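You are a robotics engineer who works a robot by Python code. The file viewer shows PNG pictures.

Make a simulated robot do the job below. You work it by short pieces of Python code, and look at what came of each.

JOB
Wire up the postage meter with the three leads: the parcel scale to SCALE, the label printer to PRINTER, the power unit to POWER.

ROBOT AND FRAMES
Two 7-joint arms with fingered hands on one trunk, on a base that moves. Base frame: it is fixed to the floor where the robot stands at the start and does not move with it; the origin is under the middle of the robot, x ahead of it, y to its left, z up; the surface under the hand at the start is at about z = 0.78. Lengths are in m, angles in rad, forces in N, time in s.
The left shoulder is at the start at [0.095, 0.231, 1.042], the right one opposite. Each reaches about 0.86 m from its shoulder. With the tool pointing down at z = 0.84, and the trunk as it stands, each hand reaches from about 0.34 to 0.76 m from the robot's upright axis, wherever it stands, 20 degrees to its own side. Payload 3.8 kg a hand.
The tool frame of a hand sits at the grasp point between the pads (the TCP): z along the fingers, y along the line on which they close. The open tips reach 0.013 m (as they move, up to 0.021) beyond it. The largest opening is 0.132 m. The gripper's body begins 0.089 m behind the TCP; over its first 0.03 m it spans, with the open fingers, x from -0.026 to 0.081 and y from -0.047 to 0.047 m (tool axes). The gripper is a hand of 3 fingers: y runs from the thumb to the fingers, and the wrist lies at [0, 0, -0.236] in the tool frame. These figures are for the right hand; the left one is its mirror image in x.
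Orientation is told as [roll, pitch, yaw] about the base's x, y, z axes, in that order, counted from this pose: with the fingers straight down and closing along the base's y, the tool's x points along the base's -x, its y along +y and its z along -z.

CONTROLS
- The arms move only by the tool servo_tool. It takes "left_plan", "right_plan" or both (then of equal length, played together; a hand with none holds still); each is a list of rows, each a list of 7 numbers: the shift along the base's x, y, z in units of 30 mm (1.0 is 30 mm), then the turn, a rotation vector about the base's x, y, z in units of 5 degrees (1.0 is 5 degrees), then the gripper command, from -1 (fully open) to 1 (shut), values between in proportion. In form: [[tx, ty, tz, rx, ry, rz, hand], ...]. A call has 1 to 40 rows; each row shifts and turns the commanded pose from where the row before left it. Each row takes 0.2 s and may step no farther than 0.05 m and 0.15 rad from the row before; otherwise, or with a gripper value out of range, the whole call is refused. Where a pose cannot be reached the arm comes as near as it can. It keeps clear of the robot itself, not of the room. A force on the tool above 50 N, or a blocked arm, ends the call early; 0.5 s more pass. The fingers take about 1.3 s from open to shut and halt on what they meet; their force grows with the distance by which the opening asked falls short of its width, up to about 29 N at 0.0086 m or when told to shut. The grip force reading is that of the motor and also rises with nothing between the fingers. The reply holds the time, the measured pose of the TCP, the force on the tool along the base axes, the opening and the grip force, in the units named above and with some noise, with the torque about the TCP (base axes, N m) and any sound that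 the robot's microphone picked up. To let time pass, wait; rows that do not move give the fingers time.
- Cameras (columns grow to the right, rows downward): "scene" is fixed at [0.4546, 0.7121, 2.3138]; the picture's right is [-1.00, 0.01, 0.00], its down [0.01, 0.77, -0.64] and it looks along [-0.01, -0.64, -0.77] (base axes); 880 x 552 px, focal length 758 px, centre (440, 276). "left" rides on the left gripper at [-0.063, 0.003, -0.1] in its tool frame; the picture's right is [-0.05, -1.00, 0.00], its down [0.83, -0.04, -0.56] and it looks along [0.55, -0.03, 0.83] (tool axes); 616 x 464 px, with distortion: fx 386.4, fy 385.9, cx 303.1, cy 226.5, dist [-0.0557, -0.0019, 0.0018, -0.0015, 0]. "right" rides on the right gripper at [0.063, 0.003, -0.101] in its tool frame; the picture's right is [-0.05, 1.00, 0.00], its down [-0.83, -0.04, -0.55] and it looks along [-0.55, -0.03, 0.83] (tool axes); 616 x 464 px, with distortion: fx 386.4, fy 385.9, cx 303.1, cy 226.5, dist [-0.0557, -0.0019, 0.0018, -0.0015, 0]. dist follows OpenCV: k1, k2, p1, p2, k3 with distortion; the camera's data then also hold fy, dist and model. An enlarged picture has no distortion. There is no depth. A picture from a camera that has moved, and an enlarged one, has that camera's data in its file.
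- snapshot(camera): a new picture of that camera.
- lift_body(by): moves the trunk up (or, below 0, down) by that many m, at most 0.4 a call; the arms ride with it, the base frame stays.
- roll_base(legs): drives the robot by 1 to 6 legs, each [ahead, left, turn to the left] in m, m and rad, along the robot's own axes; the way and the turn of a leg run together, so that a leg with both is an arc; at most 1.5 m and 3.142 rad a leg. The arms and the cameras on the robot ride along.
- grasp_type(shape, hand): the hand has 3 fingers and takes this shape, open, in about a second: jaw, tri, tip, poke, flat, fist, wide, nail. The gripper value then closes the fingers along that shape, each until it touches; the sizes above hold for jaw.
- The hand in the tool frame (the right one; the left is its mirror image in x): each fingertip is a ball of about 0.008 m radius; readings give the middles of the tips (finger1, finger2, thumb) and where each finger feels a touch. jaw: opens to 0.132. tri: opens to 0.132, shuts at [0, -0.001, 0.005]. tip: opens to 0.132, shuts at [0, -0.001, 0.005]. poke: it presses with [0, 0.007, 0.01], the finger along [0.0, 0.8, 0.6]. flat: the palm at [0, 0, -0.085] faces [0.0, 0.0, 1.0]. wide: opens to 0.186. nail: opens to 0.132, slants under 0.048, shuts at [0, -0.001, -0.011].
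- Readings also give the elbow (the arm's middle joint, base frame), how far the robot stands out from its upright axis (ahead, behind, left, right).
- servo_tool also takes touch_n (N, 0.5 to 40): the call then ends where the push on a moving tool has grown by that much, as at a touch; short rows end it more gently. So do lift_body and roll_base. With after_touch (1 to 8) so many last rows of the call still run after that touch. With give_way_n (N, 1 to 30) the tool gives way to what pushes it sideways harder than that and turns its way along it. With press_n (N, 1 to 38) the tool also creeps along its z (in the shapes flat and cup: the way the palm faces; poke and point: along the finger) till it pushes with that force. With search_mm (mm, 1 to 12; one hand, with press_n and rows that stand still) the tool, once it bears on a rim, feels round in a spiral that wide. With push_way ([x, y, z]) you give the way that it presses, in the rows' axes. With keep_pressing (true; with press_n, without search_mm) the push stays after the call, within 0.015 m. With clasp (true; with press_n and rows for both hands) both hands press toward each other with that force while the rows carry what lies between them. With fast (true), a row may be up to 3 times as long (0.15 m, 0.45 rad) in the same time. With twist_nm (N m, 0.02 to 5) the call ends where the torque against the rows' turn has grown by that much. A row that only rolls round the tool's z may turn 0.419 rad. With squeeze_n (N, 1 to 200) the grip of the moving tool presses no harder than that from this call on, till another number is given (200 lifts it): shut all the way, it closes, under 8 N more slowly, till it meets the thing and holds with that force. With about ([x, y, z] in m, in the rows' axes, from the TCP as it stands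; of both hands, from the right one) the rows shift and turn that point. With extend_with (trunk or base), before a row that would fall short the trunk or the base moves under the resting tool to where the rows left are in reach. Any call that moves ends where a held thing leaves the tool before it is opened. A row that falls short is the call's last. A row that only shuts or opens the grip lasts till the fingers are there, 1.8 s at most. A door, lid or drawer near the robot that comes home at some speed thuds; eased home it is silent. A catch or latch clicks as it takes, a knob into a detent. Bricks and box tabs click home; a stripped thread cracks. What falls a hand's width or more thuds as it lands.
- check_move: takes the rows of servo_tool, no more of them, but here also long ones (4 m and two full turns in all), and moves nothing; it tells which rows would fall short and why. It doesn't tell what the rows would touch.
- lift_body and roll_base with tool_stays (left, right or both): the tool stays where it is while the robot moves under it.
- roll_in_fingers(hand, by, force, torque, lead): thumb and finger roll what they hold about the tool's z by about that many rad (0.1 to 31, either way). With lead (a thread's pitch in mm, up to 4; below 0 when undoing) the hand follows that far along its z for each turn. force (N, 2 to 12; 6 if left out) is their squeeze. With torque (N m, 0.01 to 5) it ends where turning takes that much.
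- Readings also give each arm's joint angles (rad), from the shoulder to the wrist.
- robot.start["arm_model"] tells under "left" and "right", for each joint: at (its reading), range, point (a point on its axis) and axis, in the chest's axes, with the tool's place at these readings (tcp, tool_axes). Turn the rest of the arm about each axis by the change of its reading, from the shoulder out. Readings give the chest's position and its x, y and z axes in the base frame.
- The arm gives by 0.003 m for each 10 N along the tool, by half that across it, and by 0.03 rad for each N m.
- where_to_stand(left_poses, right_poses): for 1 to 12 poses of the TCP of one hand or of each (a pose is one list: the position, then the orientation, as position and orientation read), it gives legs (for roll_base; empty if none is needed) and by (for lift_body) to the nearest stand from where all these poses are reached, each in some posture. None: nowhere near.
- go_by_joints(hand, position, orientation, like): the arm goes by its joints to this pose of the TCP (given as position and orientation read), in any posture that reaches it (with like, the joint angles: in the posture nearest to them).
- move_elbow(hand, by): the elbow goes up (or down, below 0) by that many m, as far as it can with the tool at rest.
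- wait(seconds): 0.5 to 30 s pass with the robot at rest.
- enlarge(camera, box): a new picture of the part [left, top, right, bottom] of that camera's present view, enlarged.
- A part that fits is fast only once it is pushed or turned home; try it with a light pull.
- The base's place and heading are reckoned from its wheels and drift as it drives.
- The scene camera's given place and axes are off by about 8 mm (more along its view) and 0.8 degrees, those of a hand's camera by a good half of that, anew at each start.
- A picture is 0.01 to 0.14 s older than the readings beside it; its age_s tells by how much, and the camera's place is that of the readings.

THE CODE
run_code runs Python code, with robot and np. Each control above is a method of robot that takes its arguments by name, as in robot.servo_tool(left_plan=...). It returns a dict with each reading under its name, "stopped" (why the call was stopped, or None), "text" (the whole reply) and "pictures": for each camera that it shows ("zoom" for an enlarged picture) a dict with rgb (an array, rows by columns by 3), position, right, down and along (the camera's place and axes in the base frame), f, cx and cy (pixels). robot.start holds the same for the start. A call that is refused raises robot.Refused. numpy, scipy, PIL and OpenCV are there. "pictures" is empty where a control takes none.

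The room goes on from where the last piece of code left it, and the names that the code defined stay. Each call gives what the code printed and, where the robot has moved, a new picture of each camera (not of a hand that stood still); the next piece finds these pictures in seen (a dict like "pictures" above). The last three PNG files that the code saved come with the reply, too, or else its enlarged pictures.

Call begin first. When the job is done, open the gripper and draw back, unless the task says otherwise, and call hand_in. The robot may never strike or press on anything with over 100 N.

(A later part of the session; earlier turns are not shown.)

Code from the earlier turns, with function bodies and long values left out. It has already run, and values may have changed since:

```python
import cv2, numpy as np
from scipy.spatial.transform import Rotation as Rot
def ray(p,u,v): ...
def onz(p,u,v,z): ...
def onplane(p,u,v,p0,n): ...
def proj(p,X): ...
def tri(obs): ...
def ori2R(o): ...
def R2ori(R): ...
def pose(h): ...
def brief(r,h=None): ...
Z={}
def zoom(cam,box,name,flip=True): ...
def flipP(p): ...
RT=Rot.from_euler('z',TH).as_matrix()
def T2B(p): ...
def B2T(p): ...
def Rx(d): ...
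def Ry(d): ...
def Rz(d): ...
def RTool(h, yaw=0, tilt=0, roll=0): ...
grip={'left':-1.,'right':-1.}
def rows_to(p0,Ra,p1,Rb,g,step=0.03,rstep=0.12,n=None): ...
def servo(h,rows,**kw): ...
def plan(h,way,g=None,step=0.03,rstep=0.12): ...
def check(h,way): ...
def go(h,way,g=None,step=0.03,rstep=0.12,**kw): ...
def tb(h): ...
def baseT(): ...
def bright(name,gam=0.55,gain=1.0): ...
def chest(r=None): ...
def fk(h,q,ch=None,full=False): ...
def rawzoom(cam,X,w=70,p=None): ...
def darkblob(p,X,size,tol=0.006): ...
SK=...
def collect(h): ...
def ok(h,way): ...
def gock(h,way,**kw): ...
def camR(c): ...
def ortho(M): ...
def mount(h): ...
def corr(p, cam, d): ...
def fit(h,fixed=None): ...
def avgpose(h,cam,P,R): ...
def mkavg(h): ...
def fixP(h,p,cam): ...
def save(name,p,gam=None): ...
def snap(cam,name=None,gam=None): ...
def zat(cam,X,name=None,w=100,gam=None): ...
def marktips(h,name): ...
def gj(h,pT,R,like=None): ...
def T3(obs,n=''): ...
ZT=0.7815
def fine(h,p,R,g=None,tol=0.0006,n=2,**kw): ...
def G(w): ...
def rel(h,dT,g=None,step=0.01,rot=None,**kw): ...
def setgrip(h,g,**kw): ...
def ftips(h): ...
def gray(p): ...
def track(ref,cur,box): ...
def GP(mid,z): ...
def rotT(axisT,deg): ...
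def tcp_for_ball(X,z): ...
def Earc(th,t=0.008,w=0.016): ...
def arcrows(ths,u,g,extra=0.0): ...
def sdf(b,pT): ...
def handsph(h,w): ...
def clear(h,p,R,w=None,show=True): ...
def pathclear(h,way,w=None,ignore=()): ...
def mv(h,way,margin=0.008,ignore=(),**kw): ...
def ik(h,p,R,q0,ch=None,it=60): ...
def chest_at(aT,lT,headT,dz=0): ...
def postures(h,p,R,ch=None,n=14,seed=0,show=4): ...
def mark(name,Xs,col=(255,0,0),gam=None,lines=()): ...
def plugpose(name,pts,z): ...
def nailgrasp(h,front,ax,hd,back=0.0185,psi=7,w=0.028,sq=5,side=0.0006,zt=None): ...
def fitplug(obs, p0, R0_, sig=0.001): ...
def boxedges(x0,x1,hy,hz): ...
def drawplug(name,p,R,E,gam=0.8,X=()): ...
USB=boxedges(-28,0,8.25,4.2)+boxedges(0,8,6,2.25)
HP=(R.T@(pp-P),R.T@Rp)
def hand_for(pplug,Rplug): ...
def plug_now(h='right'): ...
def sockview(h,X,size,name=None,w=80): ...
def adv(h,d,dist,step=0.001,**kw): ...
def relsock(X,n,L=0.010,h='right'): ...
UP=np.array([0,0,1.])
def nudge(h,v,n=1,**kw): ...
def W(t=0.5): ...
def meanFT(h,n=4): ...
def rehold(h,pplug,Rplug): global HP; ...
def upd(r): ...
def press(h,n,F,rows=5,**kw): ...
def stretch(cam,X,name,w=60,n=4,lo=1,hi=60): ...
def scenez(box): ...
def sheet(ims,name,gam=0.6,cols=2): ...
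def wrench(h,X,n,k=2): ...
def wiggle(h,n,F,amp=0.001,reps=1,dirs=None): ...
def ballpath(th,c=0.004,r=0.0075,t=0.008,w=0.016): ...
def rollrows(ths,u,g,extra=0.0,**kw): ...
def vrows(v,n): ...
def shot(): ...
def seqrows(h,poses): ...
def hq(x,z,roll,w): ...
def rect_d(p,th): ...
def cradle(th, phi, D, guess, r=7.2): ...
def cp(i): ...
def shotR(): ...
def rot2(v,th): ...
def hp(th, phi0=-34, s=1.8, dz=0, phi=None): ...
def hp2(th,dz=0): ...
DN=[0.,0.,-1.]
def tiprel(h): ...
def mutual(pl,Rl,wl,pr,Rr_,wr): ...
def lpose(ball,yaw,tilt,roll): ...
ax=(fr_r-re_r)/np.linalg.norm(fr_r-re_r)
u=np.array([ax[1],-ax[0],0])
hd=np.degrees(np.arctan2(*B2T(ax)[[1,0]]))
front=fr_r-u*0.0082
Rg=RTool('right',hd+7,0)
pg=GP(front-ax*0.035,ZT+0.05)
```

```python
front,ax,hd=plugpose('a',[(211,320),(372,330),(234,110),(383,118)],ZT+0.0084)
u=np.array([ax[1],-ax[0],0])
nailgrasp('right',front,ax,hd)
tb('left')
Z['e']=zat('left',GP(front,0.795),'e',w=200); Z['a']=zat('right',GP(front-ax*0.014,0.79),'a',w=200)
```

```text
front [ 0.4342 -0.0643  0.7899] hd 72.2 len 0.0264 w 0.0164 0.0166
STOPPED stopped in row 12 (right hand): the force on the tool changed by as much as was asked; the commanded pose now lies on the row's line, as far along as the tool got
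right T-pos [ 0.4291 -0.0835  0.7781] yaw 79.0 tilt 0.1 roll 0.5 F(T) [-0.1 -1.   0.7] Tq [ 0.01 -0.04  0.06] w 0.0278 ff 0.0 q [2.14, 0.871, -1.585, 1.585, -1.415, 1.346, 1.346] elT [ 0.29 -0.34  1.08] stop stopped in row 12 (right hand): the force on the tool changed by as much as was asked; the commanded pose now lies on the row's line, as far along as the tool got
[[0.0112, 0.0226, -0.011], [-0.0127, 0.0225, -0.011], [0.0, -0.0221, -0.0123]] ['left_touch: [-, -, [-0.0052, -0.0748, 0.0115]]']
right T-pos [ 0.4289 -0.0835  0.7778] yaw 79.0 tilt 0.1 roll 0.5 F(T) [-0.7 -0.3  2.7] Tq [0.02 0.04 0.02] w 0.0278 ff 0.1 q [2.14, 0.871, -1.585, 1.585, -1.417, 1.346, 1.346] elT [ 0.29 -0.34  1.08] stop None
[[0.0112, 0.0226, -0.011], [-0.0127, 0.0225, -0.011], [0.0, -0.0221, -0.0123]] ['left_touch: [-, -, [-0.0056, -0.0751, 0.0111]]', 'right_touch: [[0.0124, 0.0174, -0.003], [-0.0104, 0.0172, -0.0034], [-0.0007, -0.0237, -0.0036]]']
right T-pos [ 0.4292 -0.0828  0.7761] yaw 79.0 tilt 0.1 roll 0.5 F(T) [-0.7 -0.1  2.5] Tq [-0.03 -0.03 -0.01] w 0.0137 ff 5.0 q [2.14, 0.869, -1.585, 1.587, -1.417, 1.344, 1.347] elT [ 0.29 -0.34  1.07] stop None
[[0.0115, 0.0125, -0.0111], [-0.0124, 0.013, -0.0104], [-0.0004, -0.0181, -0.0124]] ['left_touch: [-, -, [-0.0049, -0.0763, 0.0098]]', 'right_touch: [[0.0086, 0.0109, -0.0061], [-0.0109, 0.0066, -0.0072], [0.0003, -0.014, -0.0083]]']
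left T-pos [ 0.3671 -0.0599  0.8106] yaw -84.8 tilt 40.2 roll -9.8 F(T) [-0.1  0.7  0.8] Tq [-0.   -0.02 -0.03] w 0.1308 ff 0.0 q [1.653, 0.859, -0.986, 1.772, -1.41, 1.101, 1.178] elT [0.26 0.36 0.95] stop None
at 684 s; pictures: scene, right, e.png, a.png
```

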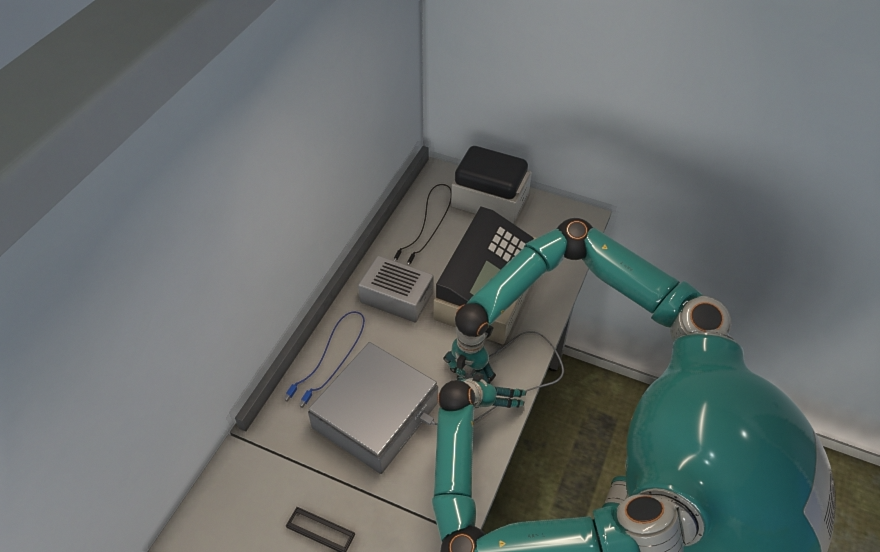

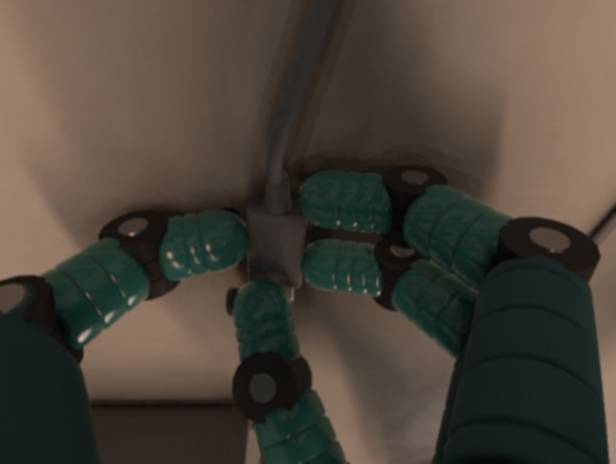

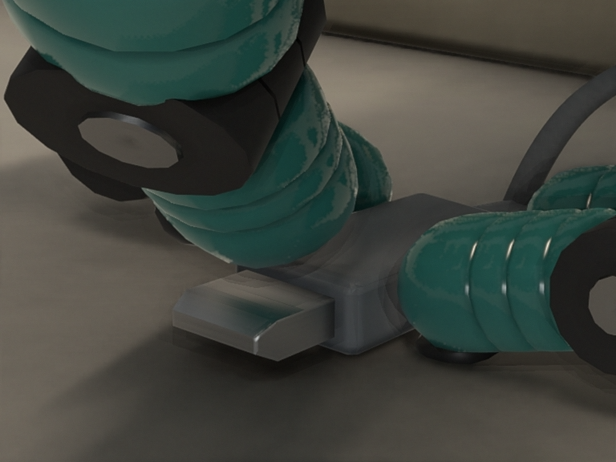

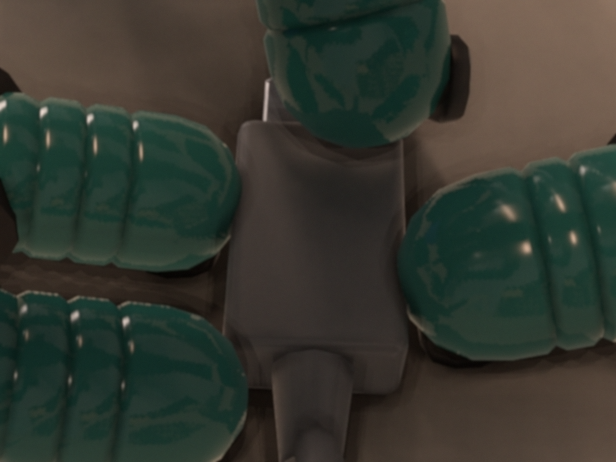

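```python
setgrip('right',1,squeeze_n=8)
nudge('left',UP*0.012+ax*0.006,n=4); 
p,R=pose('left'); mv('left',[(p+T2B([-0.015,0.05,0.04]),R)],step=0.015)
rel('right',[0,0,0.04],step=0.004); tb('right'); ftips('right')
Z['a']=zat('right',pose('right')[0]+UP*0.008,'a',w=220); Z['e']=zat('left',pose('right')[0]+UP*0.008,'e',w=200)
print(USB,HP,SK)
```

```text
left path [(0.0187, 'table', 'tip'), (0.0216, 'scale', 'prox'), (0.1371, 'meter', 'tip')]
left T-pos [ 0.3536 -0.0042  0.8617] yaw -84.8 tilt 40.2 roll -9.9 F(T) [0.  0.1 0. ] Tq [-0.01 -0.02 -0.01] w 0.131 ff 0.0 q [1.648, 1.037, -0.881, 1.897, -1.283, 1.175, 1.175] elT [0.24 0.41 0.98] stop None
right T-pos [ 0.4294 -0.0821  0.816 ] yaw 79.0 tilt 0.1 roll 0.5 F(T) [0.2 0.4 0.3] Tq [ 0.01 -0.02 -0.02] w 0.0117 ff 7.9 q [2.192, 0.892, -1.55, 1.587, -1.37, 1.41, 1.337] elT [ 0.28 -0.34  1.09] stop None
[[0.0115, 0.0125, -0.0111], [-0.0118, 0.0116, -0.0114], [0.0, -0.0168, -0.0123]] ['right_touch: [[0.0065, 0.0084, -0.0062], [-0.0108, 0.0064, -0.0112], [-0.0011, -0.0102, -0.0107]]']
[(array([-0.028 , -0.0083,  0.0042]), array([-0.028 , -0.0083, -0.0042])), (array([-0.028 ,  0.0083, -0.0042]), array([-0.028 , -0.0083, -0.0042])), (array([-0.028 ,  0.0083,  0.0042]), array([-0.028 , -0.0083,  0.0042])), (array([-0.028 ,  0.0083,  0.0042]), array([-0.028 ,  0.0083, -0.0042])), (array([ 0.    , -0.0083, -0.0042]), array([-0.028 , -0.0083, -0.0042])), (array([ 0.    , -0.0083,  0.0042]), array([-0.028 , -0.0083,  0.0042])), (array([ 0.    , -0.0083,  0.0042]), array([ 0.    , -0.0083, -0.0042])), (array([ 0.    ,  0.0083, -0.0042]), array([-0.028 ,  0.0083, -0.0042])), (array([ 0.    ,  0.0083, -0.0042]), array([ 0.    , -0.0083, -0.0042])), (array([0.    , 0.0083, 0.0042]), array([-0.028 ,  0.0083,  0.0042])), (array([0.    ,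 0.0083, 0.0042]), array([ 0.    , -0.0083,  0.0042])), (array([0.    , 0.0083, 0.0042]), array([ 0.    ,  0.0083, -0.0042])), (array([ 0.    , -0.006 ,  0.0022]), array([ 0.    , -0.006 , -0.0022])), (array([ 0.    ,  0.006 , -0.0022]), array([ 0.    , -0.006 , -0.0022])), (array([0.    , 0.006 , 0.0022]), array([ 0.    , -0.006 ,  0.0022])), (array([0.    , 0.006 , 0.0022]), array([ 0.    ,  0.006 , -0.0022])), (array([ 0.008 , -0.006 , -0.0022]), array([ 0.    , -0.006 , -0.0022])), (array([ 0.008 , -0.006 ,  0.0022]), array([ 0.    , -0.006 ,  0.0022])), (array([ 0.008 , -0.006 ,  0.0022]), array([ 0.008 , -0.006 , -0.0022])), (array([ 0.008 ,  0.006 , -0.0022]), array([ 0.    ,  0.006 , -0.0022])), (array([ 0.008 ,  0.006 , -0.0022]), array([ 0.008 , -0.006 , -0.0022])), (array([0.008 , 0.006 , 0.0022]), array([0.    , 0.006 , 0.0022])), (array([0.008 , 0.006 , 0.0022]), array([ 0.008 , -0.006 ,  0.0022])), (array([0.008 , 0.006 , 0.0022]), array([ 0.008 ,  0.006 , -0.0022]))] (array([-0.0212, -0.003 , -0.0109]), array([[-0.9927, -0.1204,  0.001 ],
       [-0.1203,  0.9927,  0.007 ],
       [-0.0018,  0.0068, -1.    ]])) {'reader': (array([ 0.2446, -0.3873,  0.8233]), 7e-05), 'scale': (array([ 0.2154, -0.4498,  0.823 ]), 7e-05), 'prn': (array([ 0.1857, -0.5125,  0.8231]), 0.000112), 'pow': (array([ 0.1558, -0.5749,  0.8234]), 3.4e-05)}
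at 689 s; pictures: scene, right, left, a.png, e.png
```

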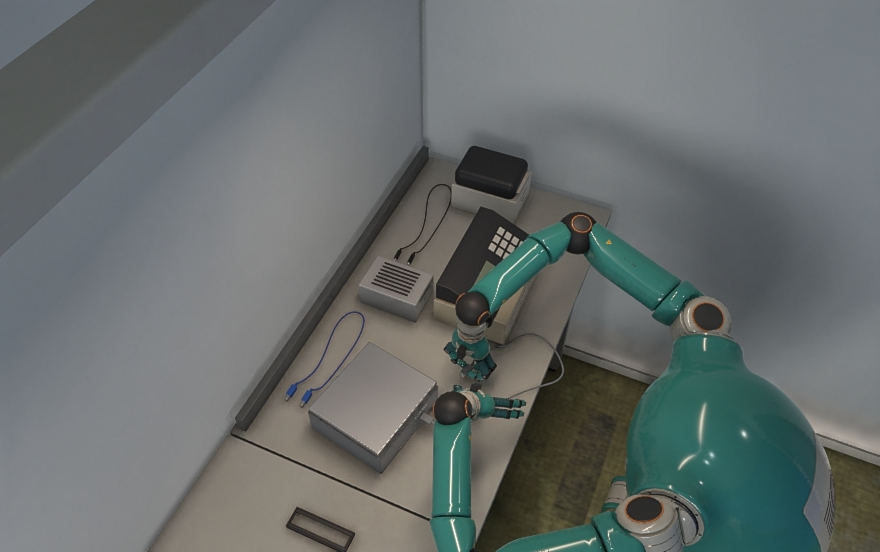

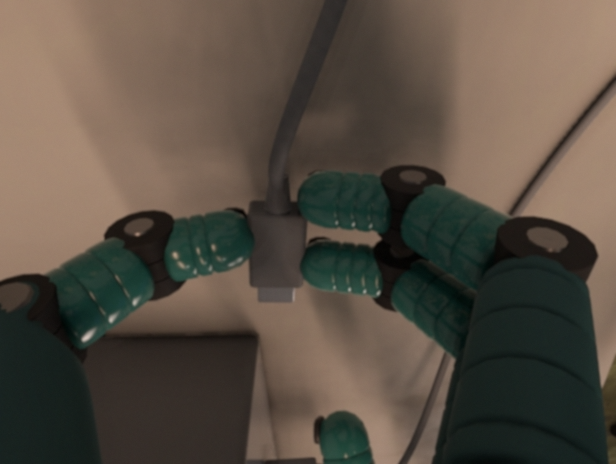

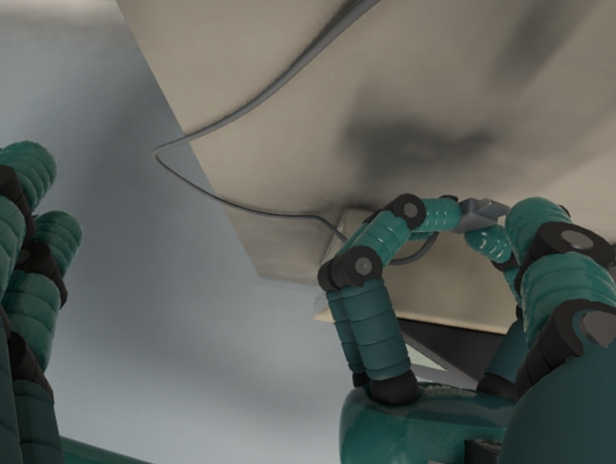

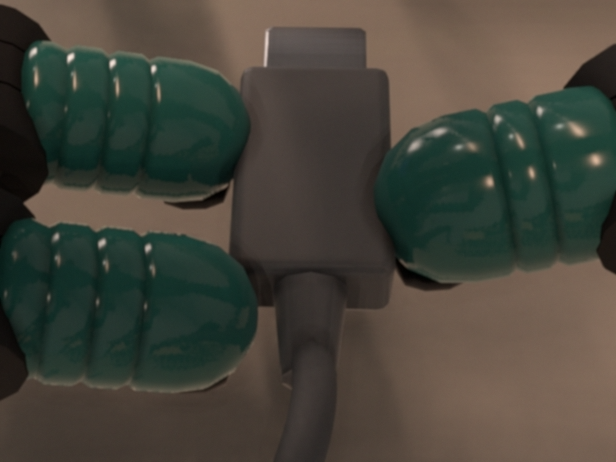

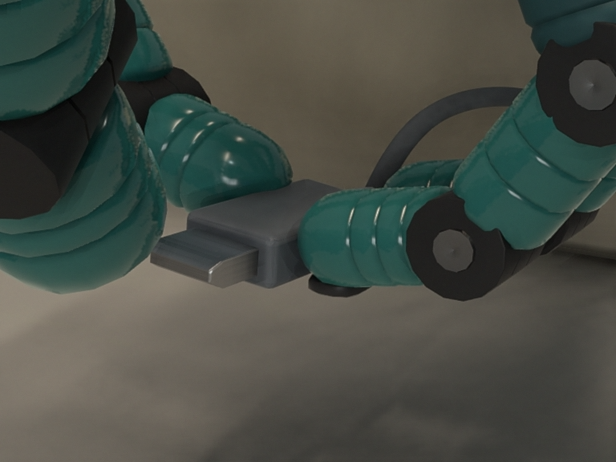

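```python
P,R=pose('right')
R0p=RT@Rz(77); p0=P+R@np.array([-0.017,-0.0012,-0.0086])
obs={'a':[((0,8.25,4.2),(240,68)),((0,-8.25,4.2),(390,68)),((-28,8.25,4.2),(229,264)),((-28,-8.25,4.2),(396,268)),((-28,-8.25,-4.2),(390,310)),((8,6,2.25),(265,30)),((8,-6,2.25),(366,31))],
     'e':[((0,8.25,4.2),(272,238)),((0,8.25,-4.2),(272,290)),((0,-8.25,4.2),(186,211)),((-28,-8.25,4.2),(307,178)),((8,6,2.25),(222,262)),((8,6,-2.25),(222,288)),((8,-6,2.25),(158,240))]}
pp,Rp=fitplug(obs,p0,R0p); rehold('right',pp,Rp); print(HP[0])
drawplug('a',pp,Rp,USB); drawplug('e',pp,Rp,USB)
```

```text
plug T [ 0.436  -0.0618  0.822 ] roll -1.0 pitch(down+) 0.6 hd 73.6 rms mm 0.33 off [-1.8 -3.8  2.4]
[-0.0212 -0.0026 -0.006 ]
at 689 s; pictures: a.png, e.png
```

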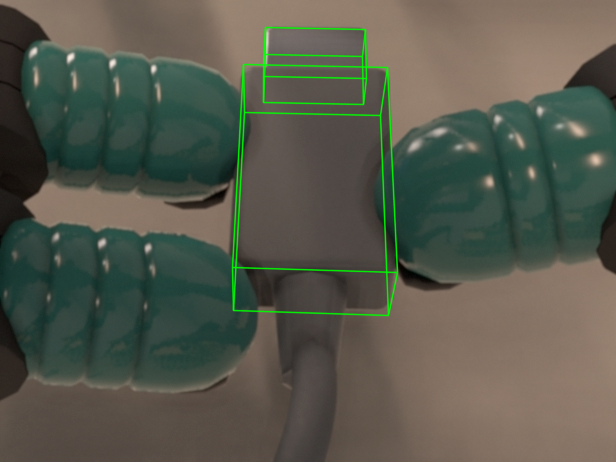

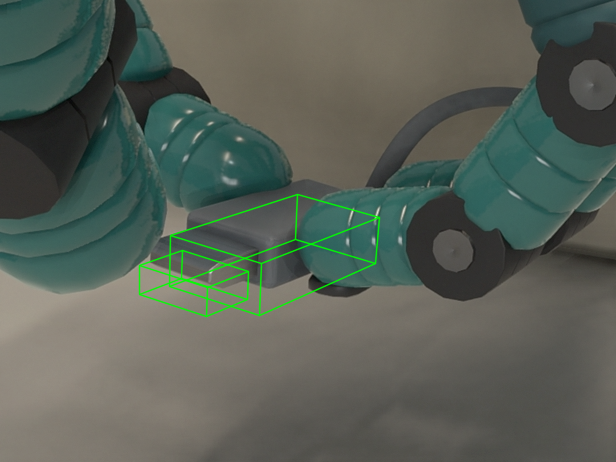

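```python
pp,Rp=fitplug(obs,p0,R0p,sig=0.0002); rehold('right',pp,Rp); print(HP[0])
drawplug('a',pp,Rp,USB); drawplug('e',pp,Rp,USB)
XM=T2B([0.3826,-0.3198,0.823]); hM=-0.8; RM=RT@Rz(hM); nM=RM[:,0]
ph,Rh=hand_for(XM-nM*0.03,RM); print(B2T(ph)); clear('right',ph,Rh,0.012)
ph2,_=hand_for(XM-nM*0.0,RM); clear('right',ph2,Rh,0.012)
ch=None
postures('right',ph,Rh); print(baseT())
```

```text
plug T [ 0.4352 -0.0639  0.8247] roll -0.5 pitch(down+) 1.3 hd 73.5 rms mm 0.43 off [-0.2 -0.3  0.4]
[-0.0189 -0.0022 -0.0087]
[ 0.3338 -0.3186  0.8139]
right clear [(0.0192, 'table', 'tip'), (0.028, 'meter', 'mid'), (0.0429, 'meter2', 'box')]
right clear [(-0.002, 'meter', 'mid'), (0.0192, 'table', 'tip'), (0.026, 'meter2', 'box')]
  m 0.41 [ 1.71  1.66 -1.14  2.1  -1.45  1.43  2.37] elbow [ 0.12 -0.53  1.08]
  m 0.41 [ 2.28  1.67 -1.81  2.11 -1.4   1.28  2.35] elbow [ 0.12 -0.52  1.12]
  m 0.40 [ 2.13  1.68 -1.64  2.11 -1.41  1.32  2.35] elbow [ 0.12 -0.52  1.11]
  m 0.37 [-0.63  2.2   1.08  1.96 -1.3   1.22  2.28] elbow [ 0.11 -0.51  1.14]
base T [-0.122  -0.0065] head 0.11459155902616475
None
at 689 s; pictures: a.png, e.png
```

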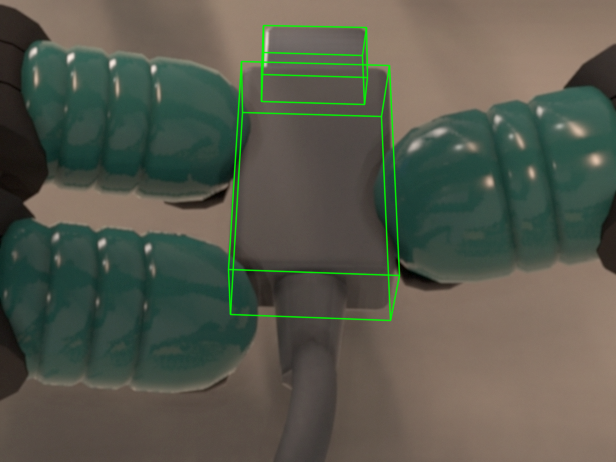

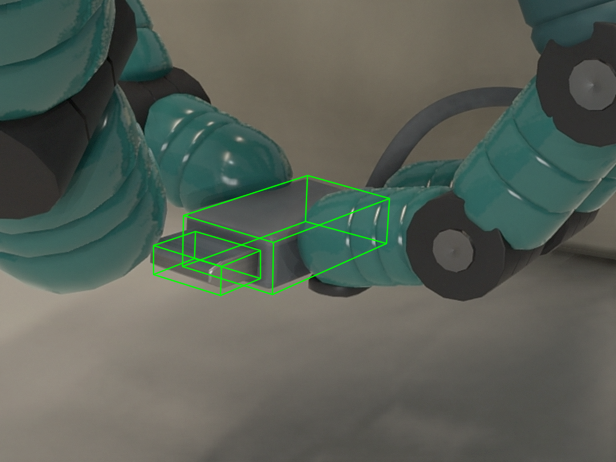

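```python
ph,Rh=hand_for(XM-nM*0.036,RM)
way=[(T2B([0.40,-0.09,0.84]),RTool('right',65)),(T2B([0.335,-0.15,0.85]),RTool('right',35)),(T2B([0.32,-0.24,0.85]),RTool('right',12)),(ph+UP*0.02,Rh),(ph,Rh)]
mv('right',way,step=0.015,rstep=0.07)
Z['a']=zat('right',XM-nM*0.02,'a',w=260); Z['r']=snap('right','r'); Z['l']=snap('left','l')
```

```text
right path [(0.0192, 'table', 'tip'), (0.0193, 'meter', 'mid'), (0.0418, 'meter2', 'prox')]
right T-pos [ 0.3269 -0.3212  0.8148] yaw 4.8 tilt 1.4 roll 0.6 F(T) [-0.3  0.3 -0.2] Tq [0.   0.02 0.02] w 0.0102 ff 8.1 q [2.105, 1.693, -1.616, 2.135, -1.426, 1.321, 2.361] elT [ 0.11 -0.53  1.12] stop None
at 695 s; pictures: scene, right, a.png, r.png, l.png
```

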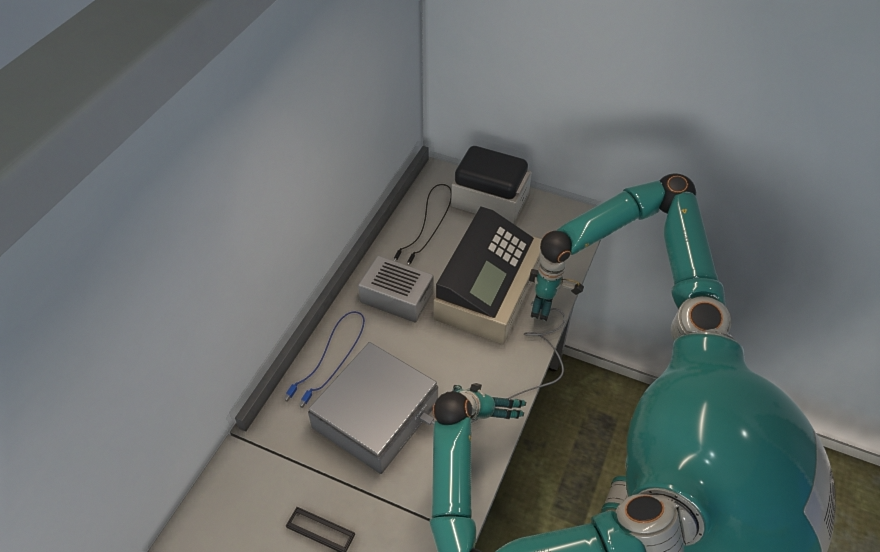

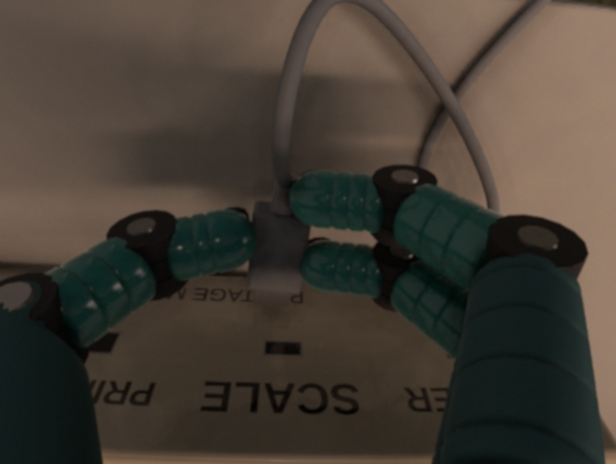

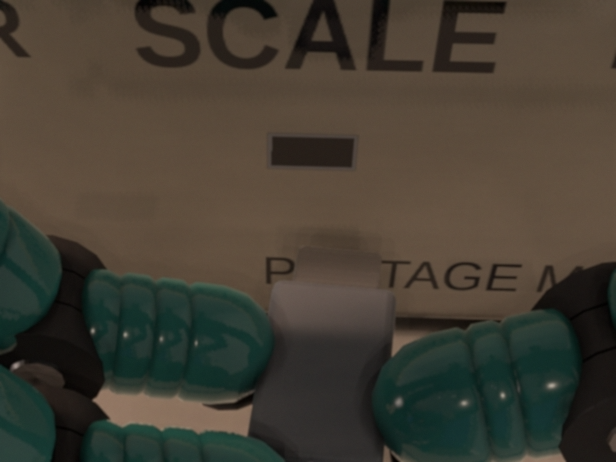

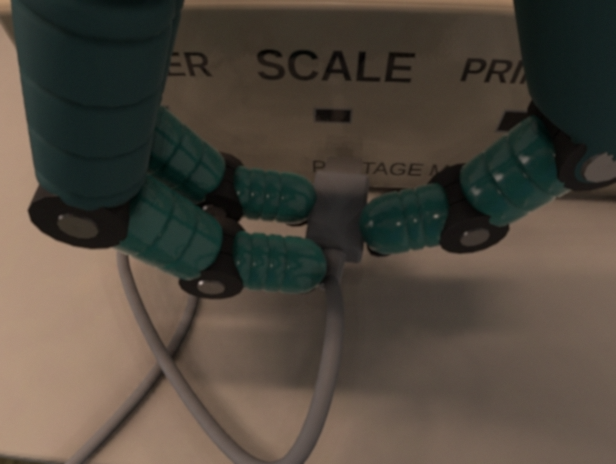

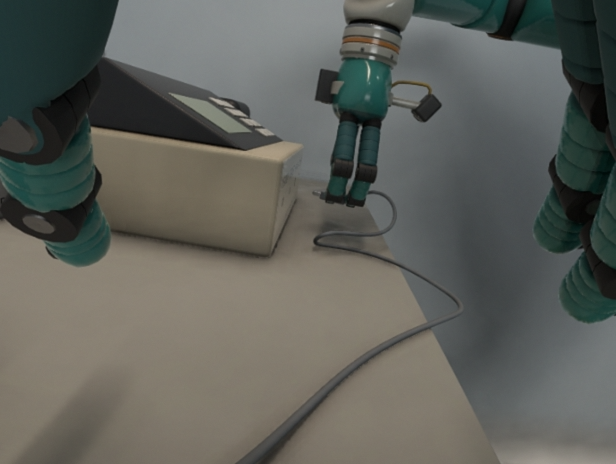

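```python
ftips('right')
Rl=RTool('left',-78,48,0); pl=T2B([0.285,-0.115,0.835])
print(B2T(pl+Rl@np.array([-0.063,0,-0.1])))
mv('left',[(T2B([0.30,-0.06,0.87]),Rl),(pl,Rl)],step=0.02)
pp,Rp=plug_now()
Z['e']=zat('left',pp+nM*0.012,'e',w=130); Z['a']=zat('right',pp-nM*0.006,'a',w=220,gam=0.7)
```

```text
[[0.0118, 0.0112, -0.0116], [-0.0118, 0.0116, -0.0114], [-0.0001, -0.0163, -0.0116]] ['right_touch: [[0.008, 0.0068, -0.0102], [-0.0097, 0.0057, -0.0091], [-0.0023, -0.0092, -0.01]]']
[ 0.2608 -0.0011  0.8551]
left path [(0.0291, 'scale', 'mid'), (0.0422, 'table', 'tip'), (0.0951, 'meter', 'tip')]
left T-pos [ 0.2844 -0.117   0.834 ] yaw -77.7 tilt 47.9 roll -0.4 F(T) [ 0.2  0.5 -0.4] Tq [ 0.01 -0.   -0.02] w 0.131 ff 0.0 q [1.625, 0.808, -1.049, 2.239, -2.089, 0.997, 1.998] elT [0.27 0.35 0.94] stop None
at 697 s; pictures: scene, left, e.png, a.png
```

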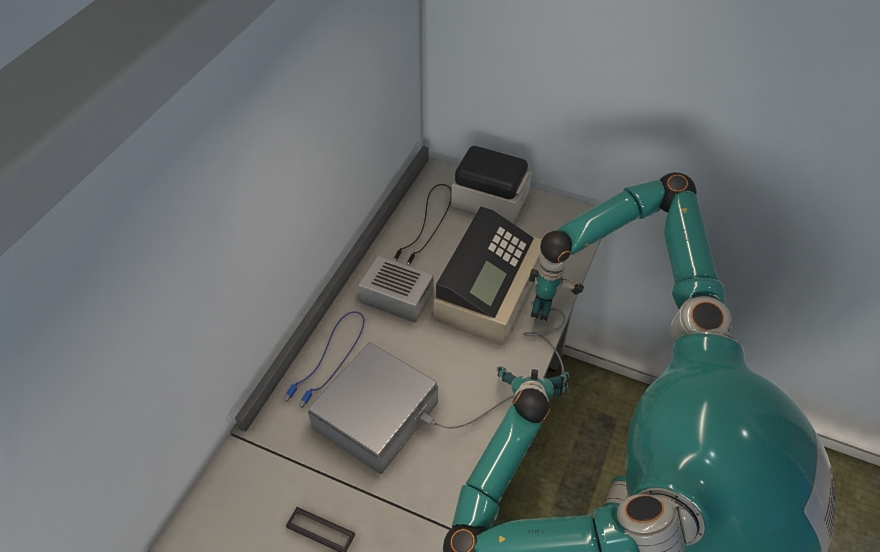

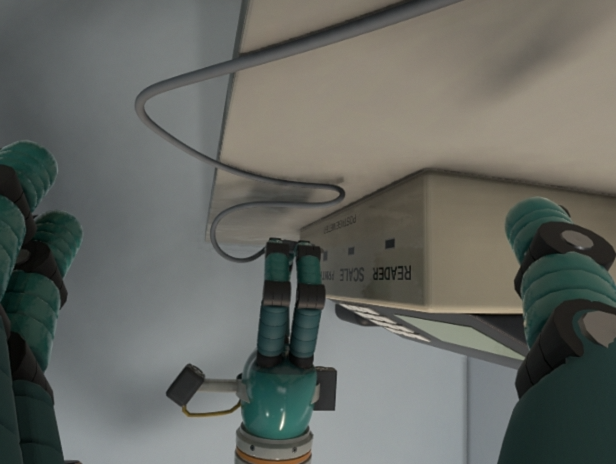

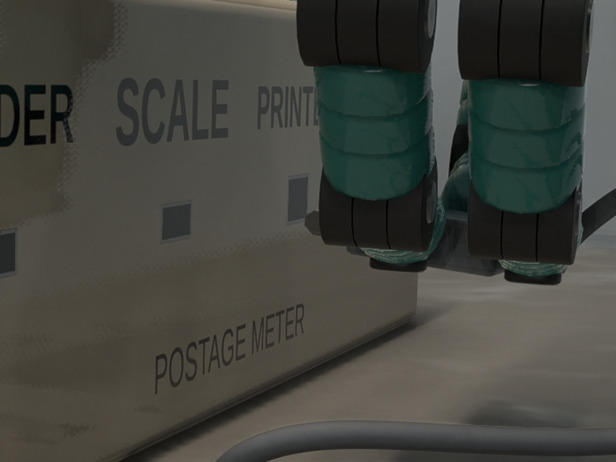

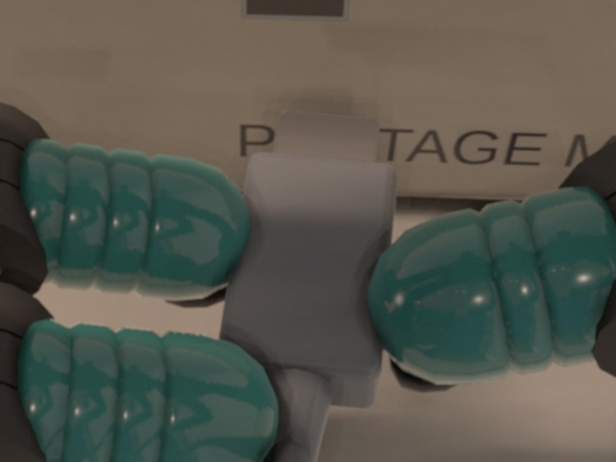

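```python
Rl=RTool('left',-92,48,0); pl=T2B([0.365,-0.125,0.83])
mv('left',[(pl,Rl)],step=0.02)
Z['e']=zat('left',pp+nM*0.0,'e',w=104,gam=0.7); Z['a']=zat('right',pp-nM*0.012,'a',w=220,gam=0.7)
drawplug('e',pp,Rp,USB,gam=0.7); drawplug('a',pp,Rp,USB,gam=0.7); save('e2',Z['e'],0.7)
```

```text
left path [(0.0282, 'table', 'tip'), (0.065, 'meter', 'tip'), (0.0678, 'scale', 'body')]
left T-pos [ 0.3655 -0.1232  0.8291] yaw -92.3 tilt 48.3 roll 0.2 F(T) [-0.2  0.  -0.2] Tq [ 0.01 -0.   -0.02] w 0.131 ff 0.0 q [1.676, 0.77, -1.023, 1.798, -1.55, 0.916, 1.225] elT [0.27 0.33 0.95] stop None
at 698 s; pictures: scene, left, e.png, a.png, e2.png
```

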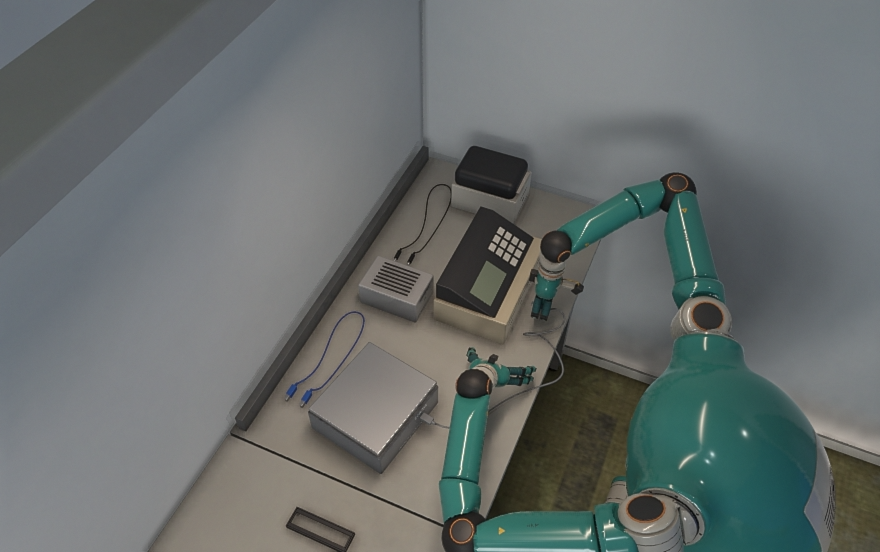

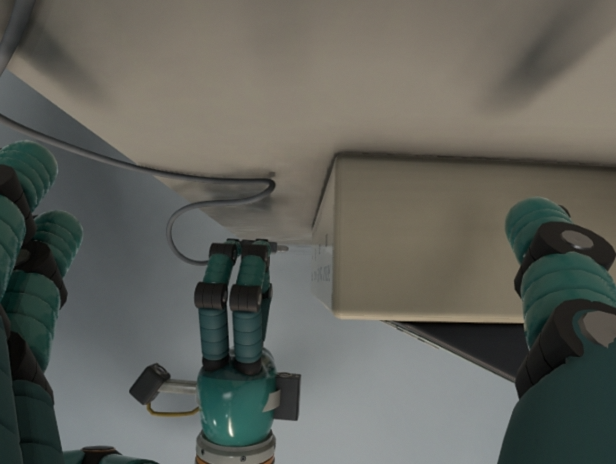

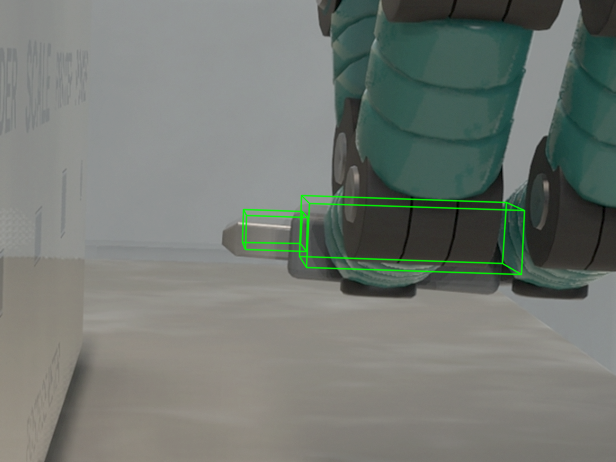

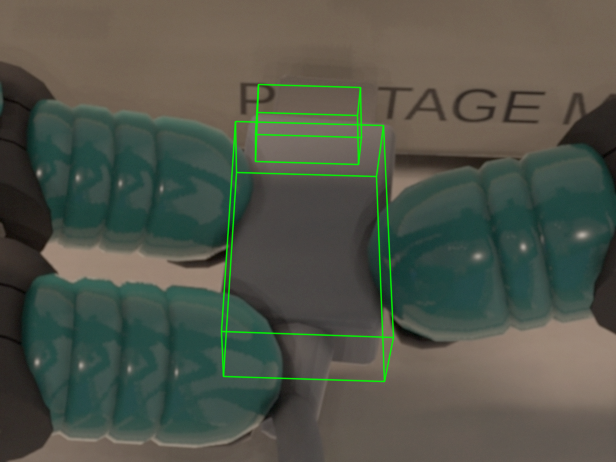

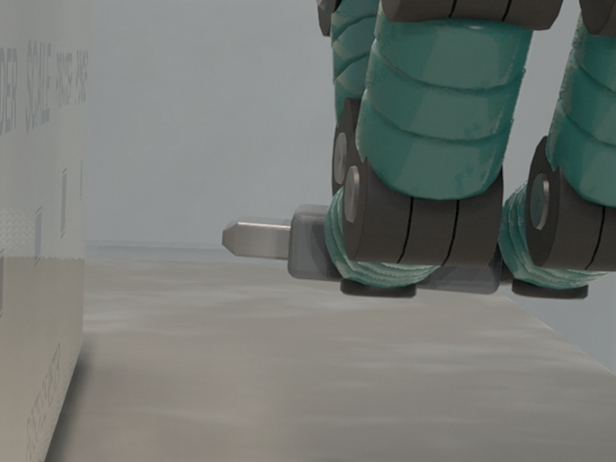

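```python
obs={'a':[((0,8.25,4.2),(248,112)),((0,-8.25,4.2),(398,121)),((-28,-8.25,4.2),(382,328)),((-28,-8.25,-4.2),(377,368)),((8,6,2.25),(280,74)),((8,-6,2.25),(378,80))],
     'e':[((0,8.25,-4.2),(288,277)),((0,8.25,4.2),(292,211)),((-28,8.25,-4.2),(499,295)),((10,5,0),(222,239)),((8,6,2.25),(239,225)),((8,6,-2.25),(237,257))]}
pp,Rp=fitplug(obs,pp,Rp,sig=0.0003); rehold('right',pp,Rp); print(HP[0])
drawplug('a',pp,Rp,USB,gam=0.7); drawplug('e',pp,Rp,USB,gam=0.7)
z=zat('right',XM,'k',w=110,gam=0.7); c=darkblob(z,XM,7e-5,tol=0.008); print(c)
Xn=onz(z,*c,0.823); print('socket',B2T(Xn),'was',B2T(XM))
```

```text
plug T [ 0.3478 -0.3237  0.8233] roll -3.9 pitch(down+) -1.8 hd -5.7 rms mm 0.36 off [-1.   0.3 -0.5]
[-0.0207 -0.0041 -0.0078]
[311.0772 235.7957]
socket [ 0.3819 -0.3203  0.823 ] was [ 0.3826 -0.3198  0.823 ]
at 698 s; pictures: a.png, e.png, k.png
```

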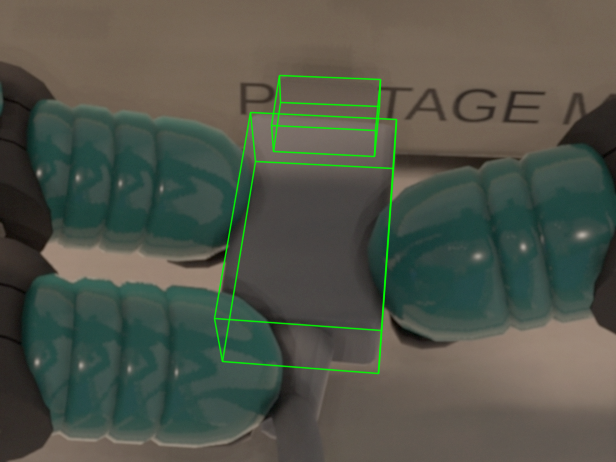

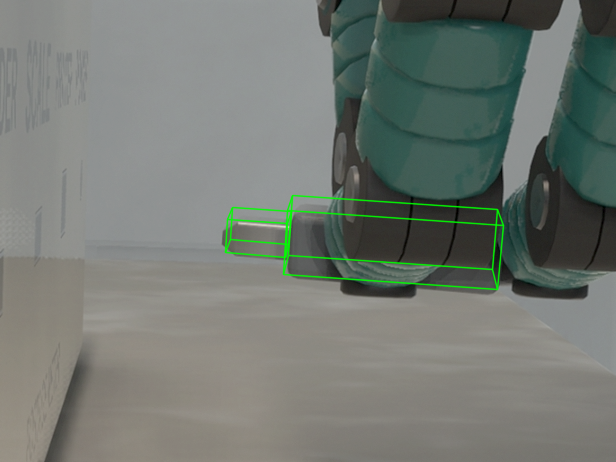

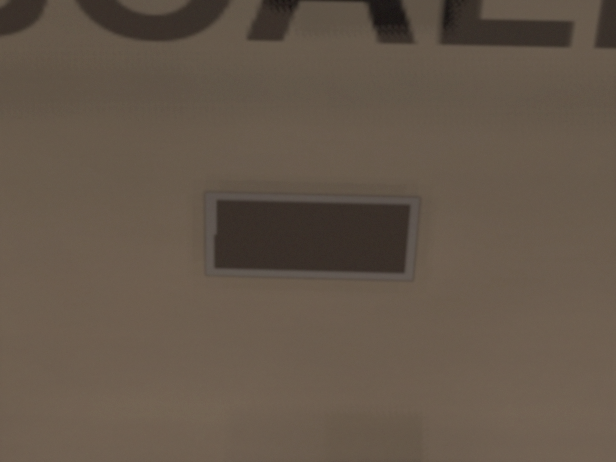

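```python
Rp=RT@Rot.from_euler('xyz',[-1.5,-2.0,-5.6],degrees=True).as_matrix(); rehold('right',pp,Rp)
XM=Xn
ph,Rh=hand_for(XM-nM*0.020,RM); go('right',[(ph,Rh)],step=0.004,rstep=0.03)
ph,Rh=hand_for(XM-nM*0.013,RM); go('right',[(ph,Rh)],step=0.002); W(0.5); tb('right'); relsock(XM,nM)
pp,Rp=plug_now()
Z['a']=zat('right',XM-nM*0.006,'a',w=150,gam=0.6); Z['e']=zat('left',XM-nM*0.012,'e',w=104,gam=0.7)
c=darkblob(Z['a'],XM,7e-5,tol=0.008); print(c, None if c is None else B2T(onz(Z['a'],*c,0.823)))
save('a2',Z['a'],0.6); drawplug('a',pp,Rp,USB,gam=0.6,X=[XM]); mark('e',[XM,pp+Rp[:,0]*0.01],gam=0.7)
```

```text
right T-pos [ 0.3476 -0.3202  0.8157] yaw 9.5 tilt 0.1 roll 2.1 F(T) [ 0.1  0.4 -0.6] Tq [ 0.01 -0.    0.01] w 0.0091 ff 8.2 q [2.136, 1.641, -1.656, 2.023, -1.367, 1.321, 2.206] elT [ 0.12 -0.52  1.12] stop None
nose rel socket mm: in -3.2 left -1.1 up 0.5 | F in -0.1 left 0.0 up -0.2 | None []
None None
at 701 s; pictures: scene, right, a2.png, a.png, e.png
```

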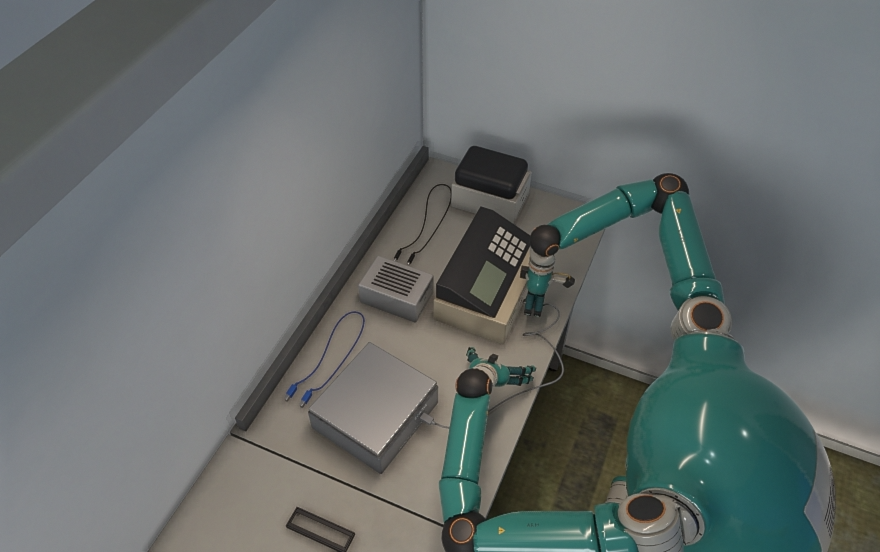

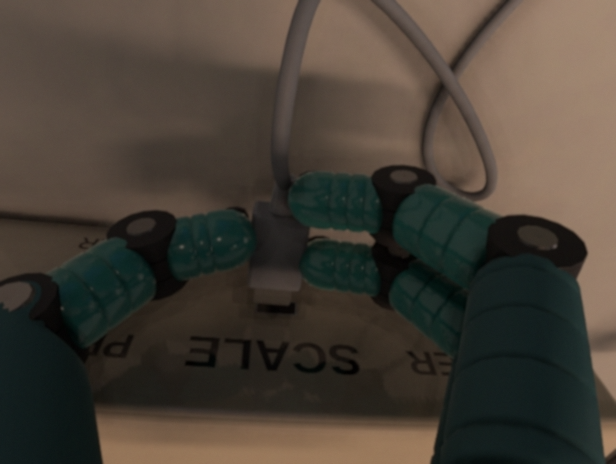

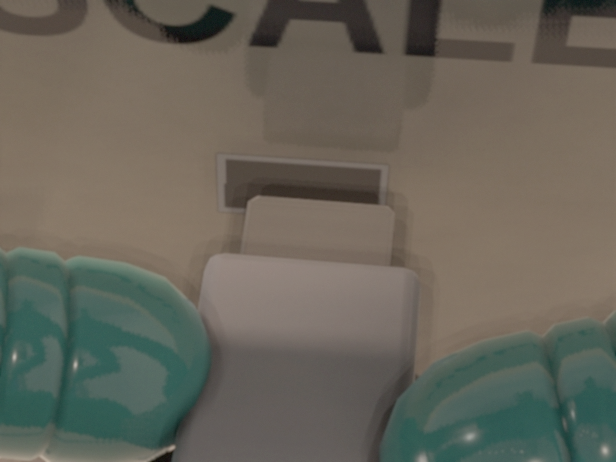

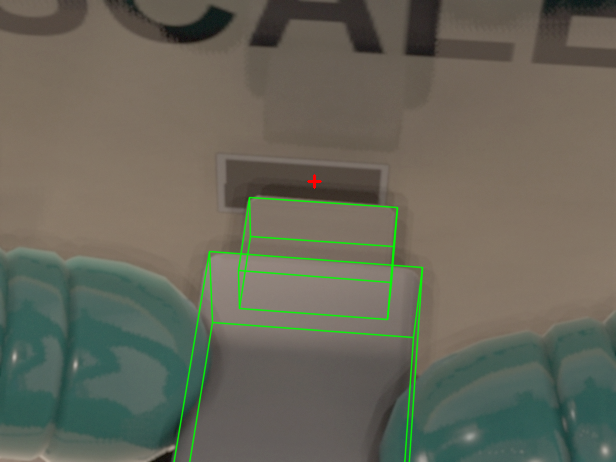

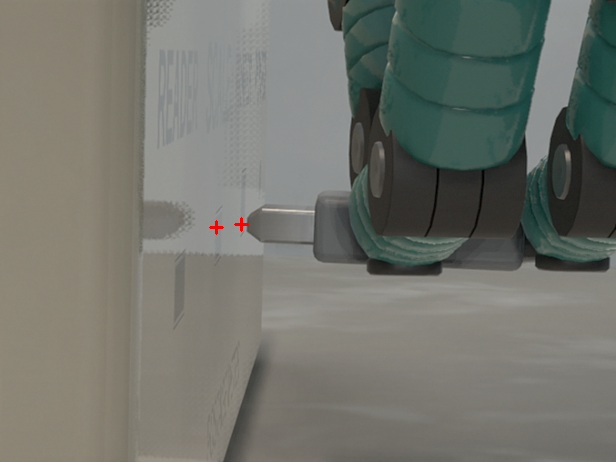

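```python
lM=np.array([-nM[1],nM[0],0])
nudge('right',lM*0.0017-UP*0.0013+nM*0.002,n=3); W(0.5); relsock(XM,nM)
Z['a']=zat('right',XM-nM*0.004,'a',w=130,gam=0.6); Z['e']=zat('left',XM-nM*0.006,'e',w=70,gam=0.7)
```

```text
nose rel socket mm: in -0.6 left 0.2 up -1.0 | F in -0.3 left -0.3 up 0.0 | None []
at 702 s; pictures: scene, a.png, e.png
```

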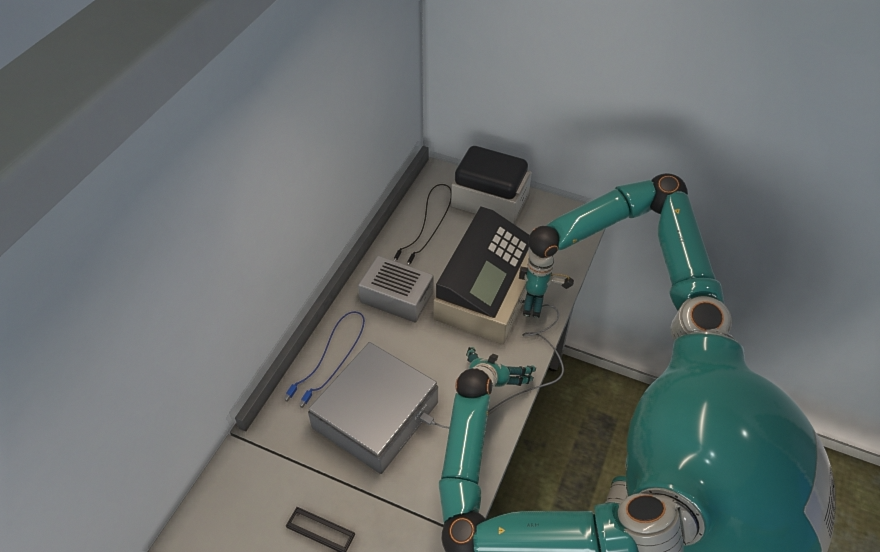

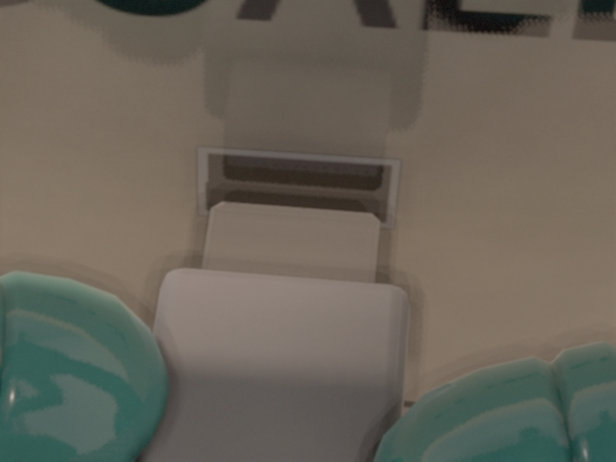

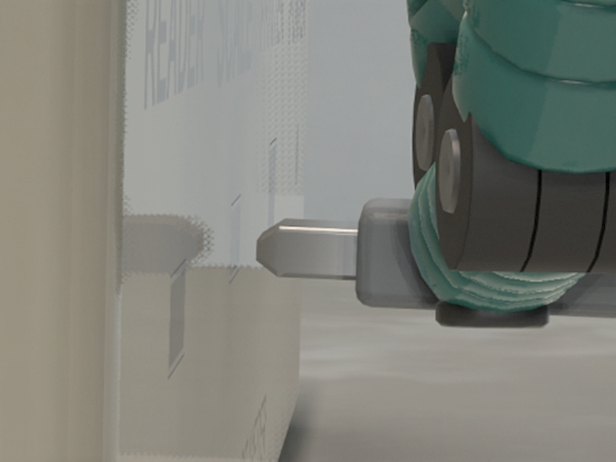

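```python
nudge('right',UP*0.0007,n=1); W(0.5); relsock(XM,nM)
adv('right',nM,0.009,step=0.0005,touch_n=2.5); W(0.5); relsock(XM,nM); ftips('right')
Z['a']=zat('right',XM-nM*0.004,'a',w=130,gam=0.6); Z['e']=zat('left',XM-nM*0.006,'e',w=70,gam=0.7)
```

```text
nose rel socket mm: in -0.6 left 0.2 up -0.9 | F in -0.1 left -0.2 up -0.1 | None []
nose rel socket mm: in 2.4 left 1.1 up -1.1 | F in -0.9 left 0.4 up -0.3 | None []
[[0.0118, 0.0112, -0.0116], [-0.0126, 0.0125, -0.0097], [-0.0001, -0.0163, -0.0116]] ['right_touch: [[0.0081, 0.0069, -0.0101], [-0.0103, 0.0059, -0.0087], [-0.0016, -0.0103, -0.0087]]']
at 706 s; pictures: scene, right, a.png, e.png
```

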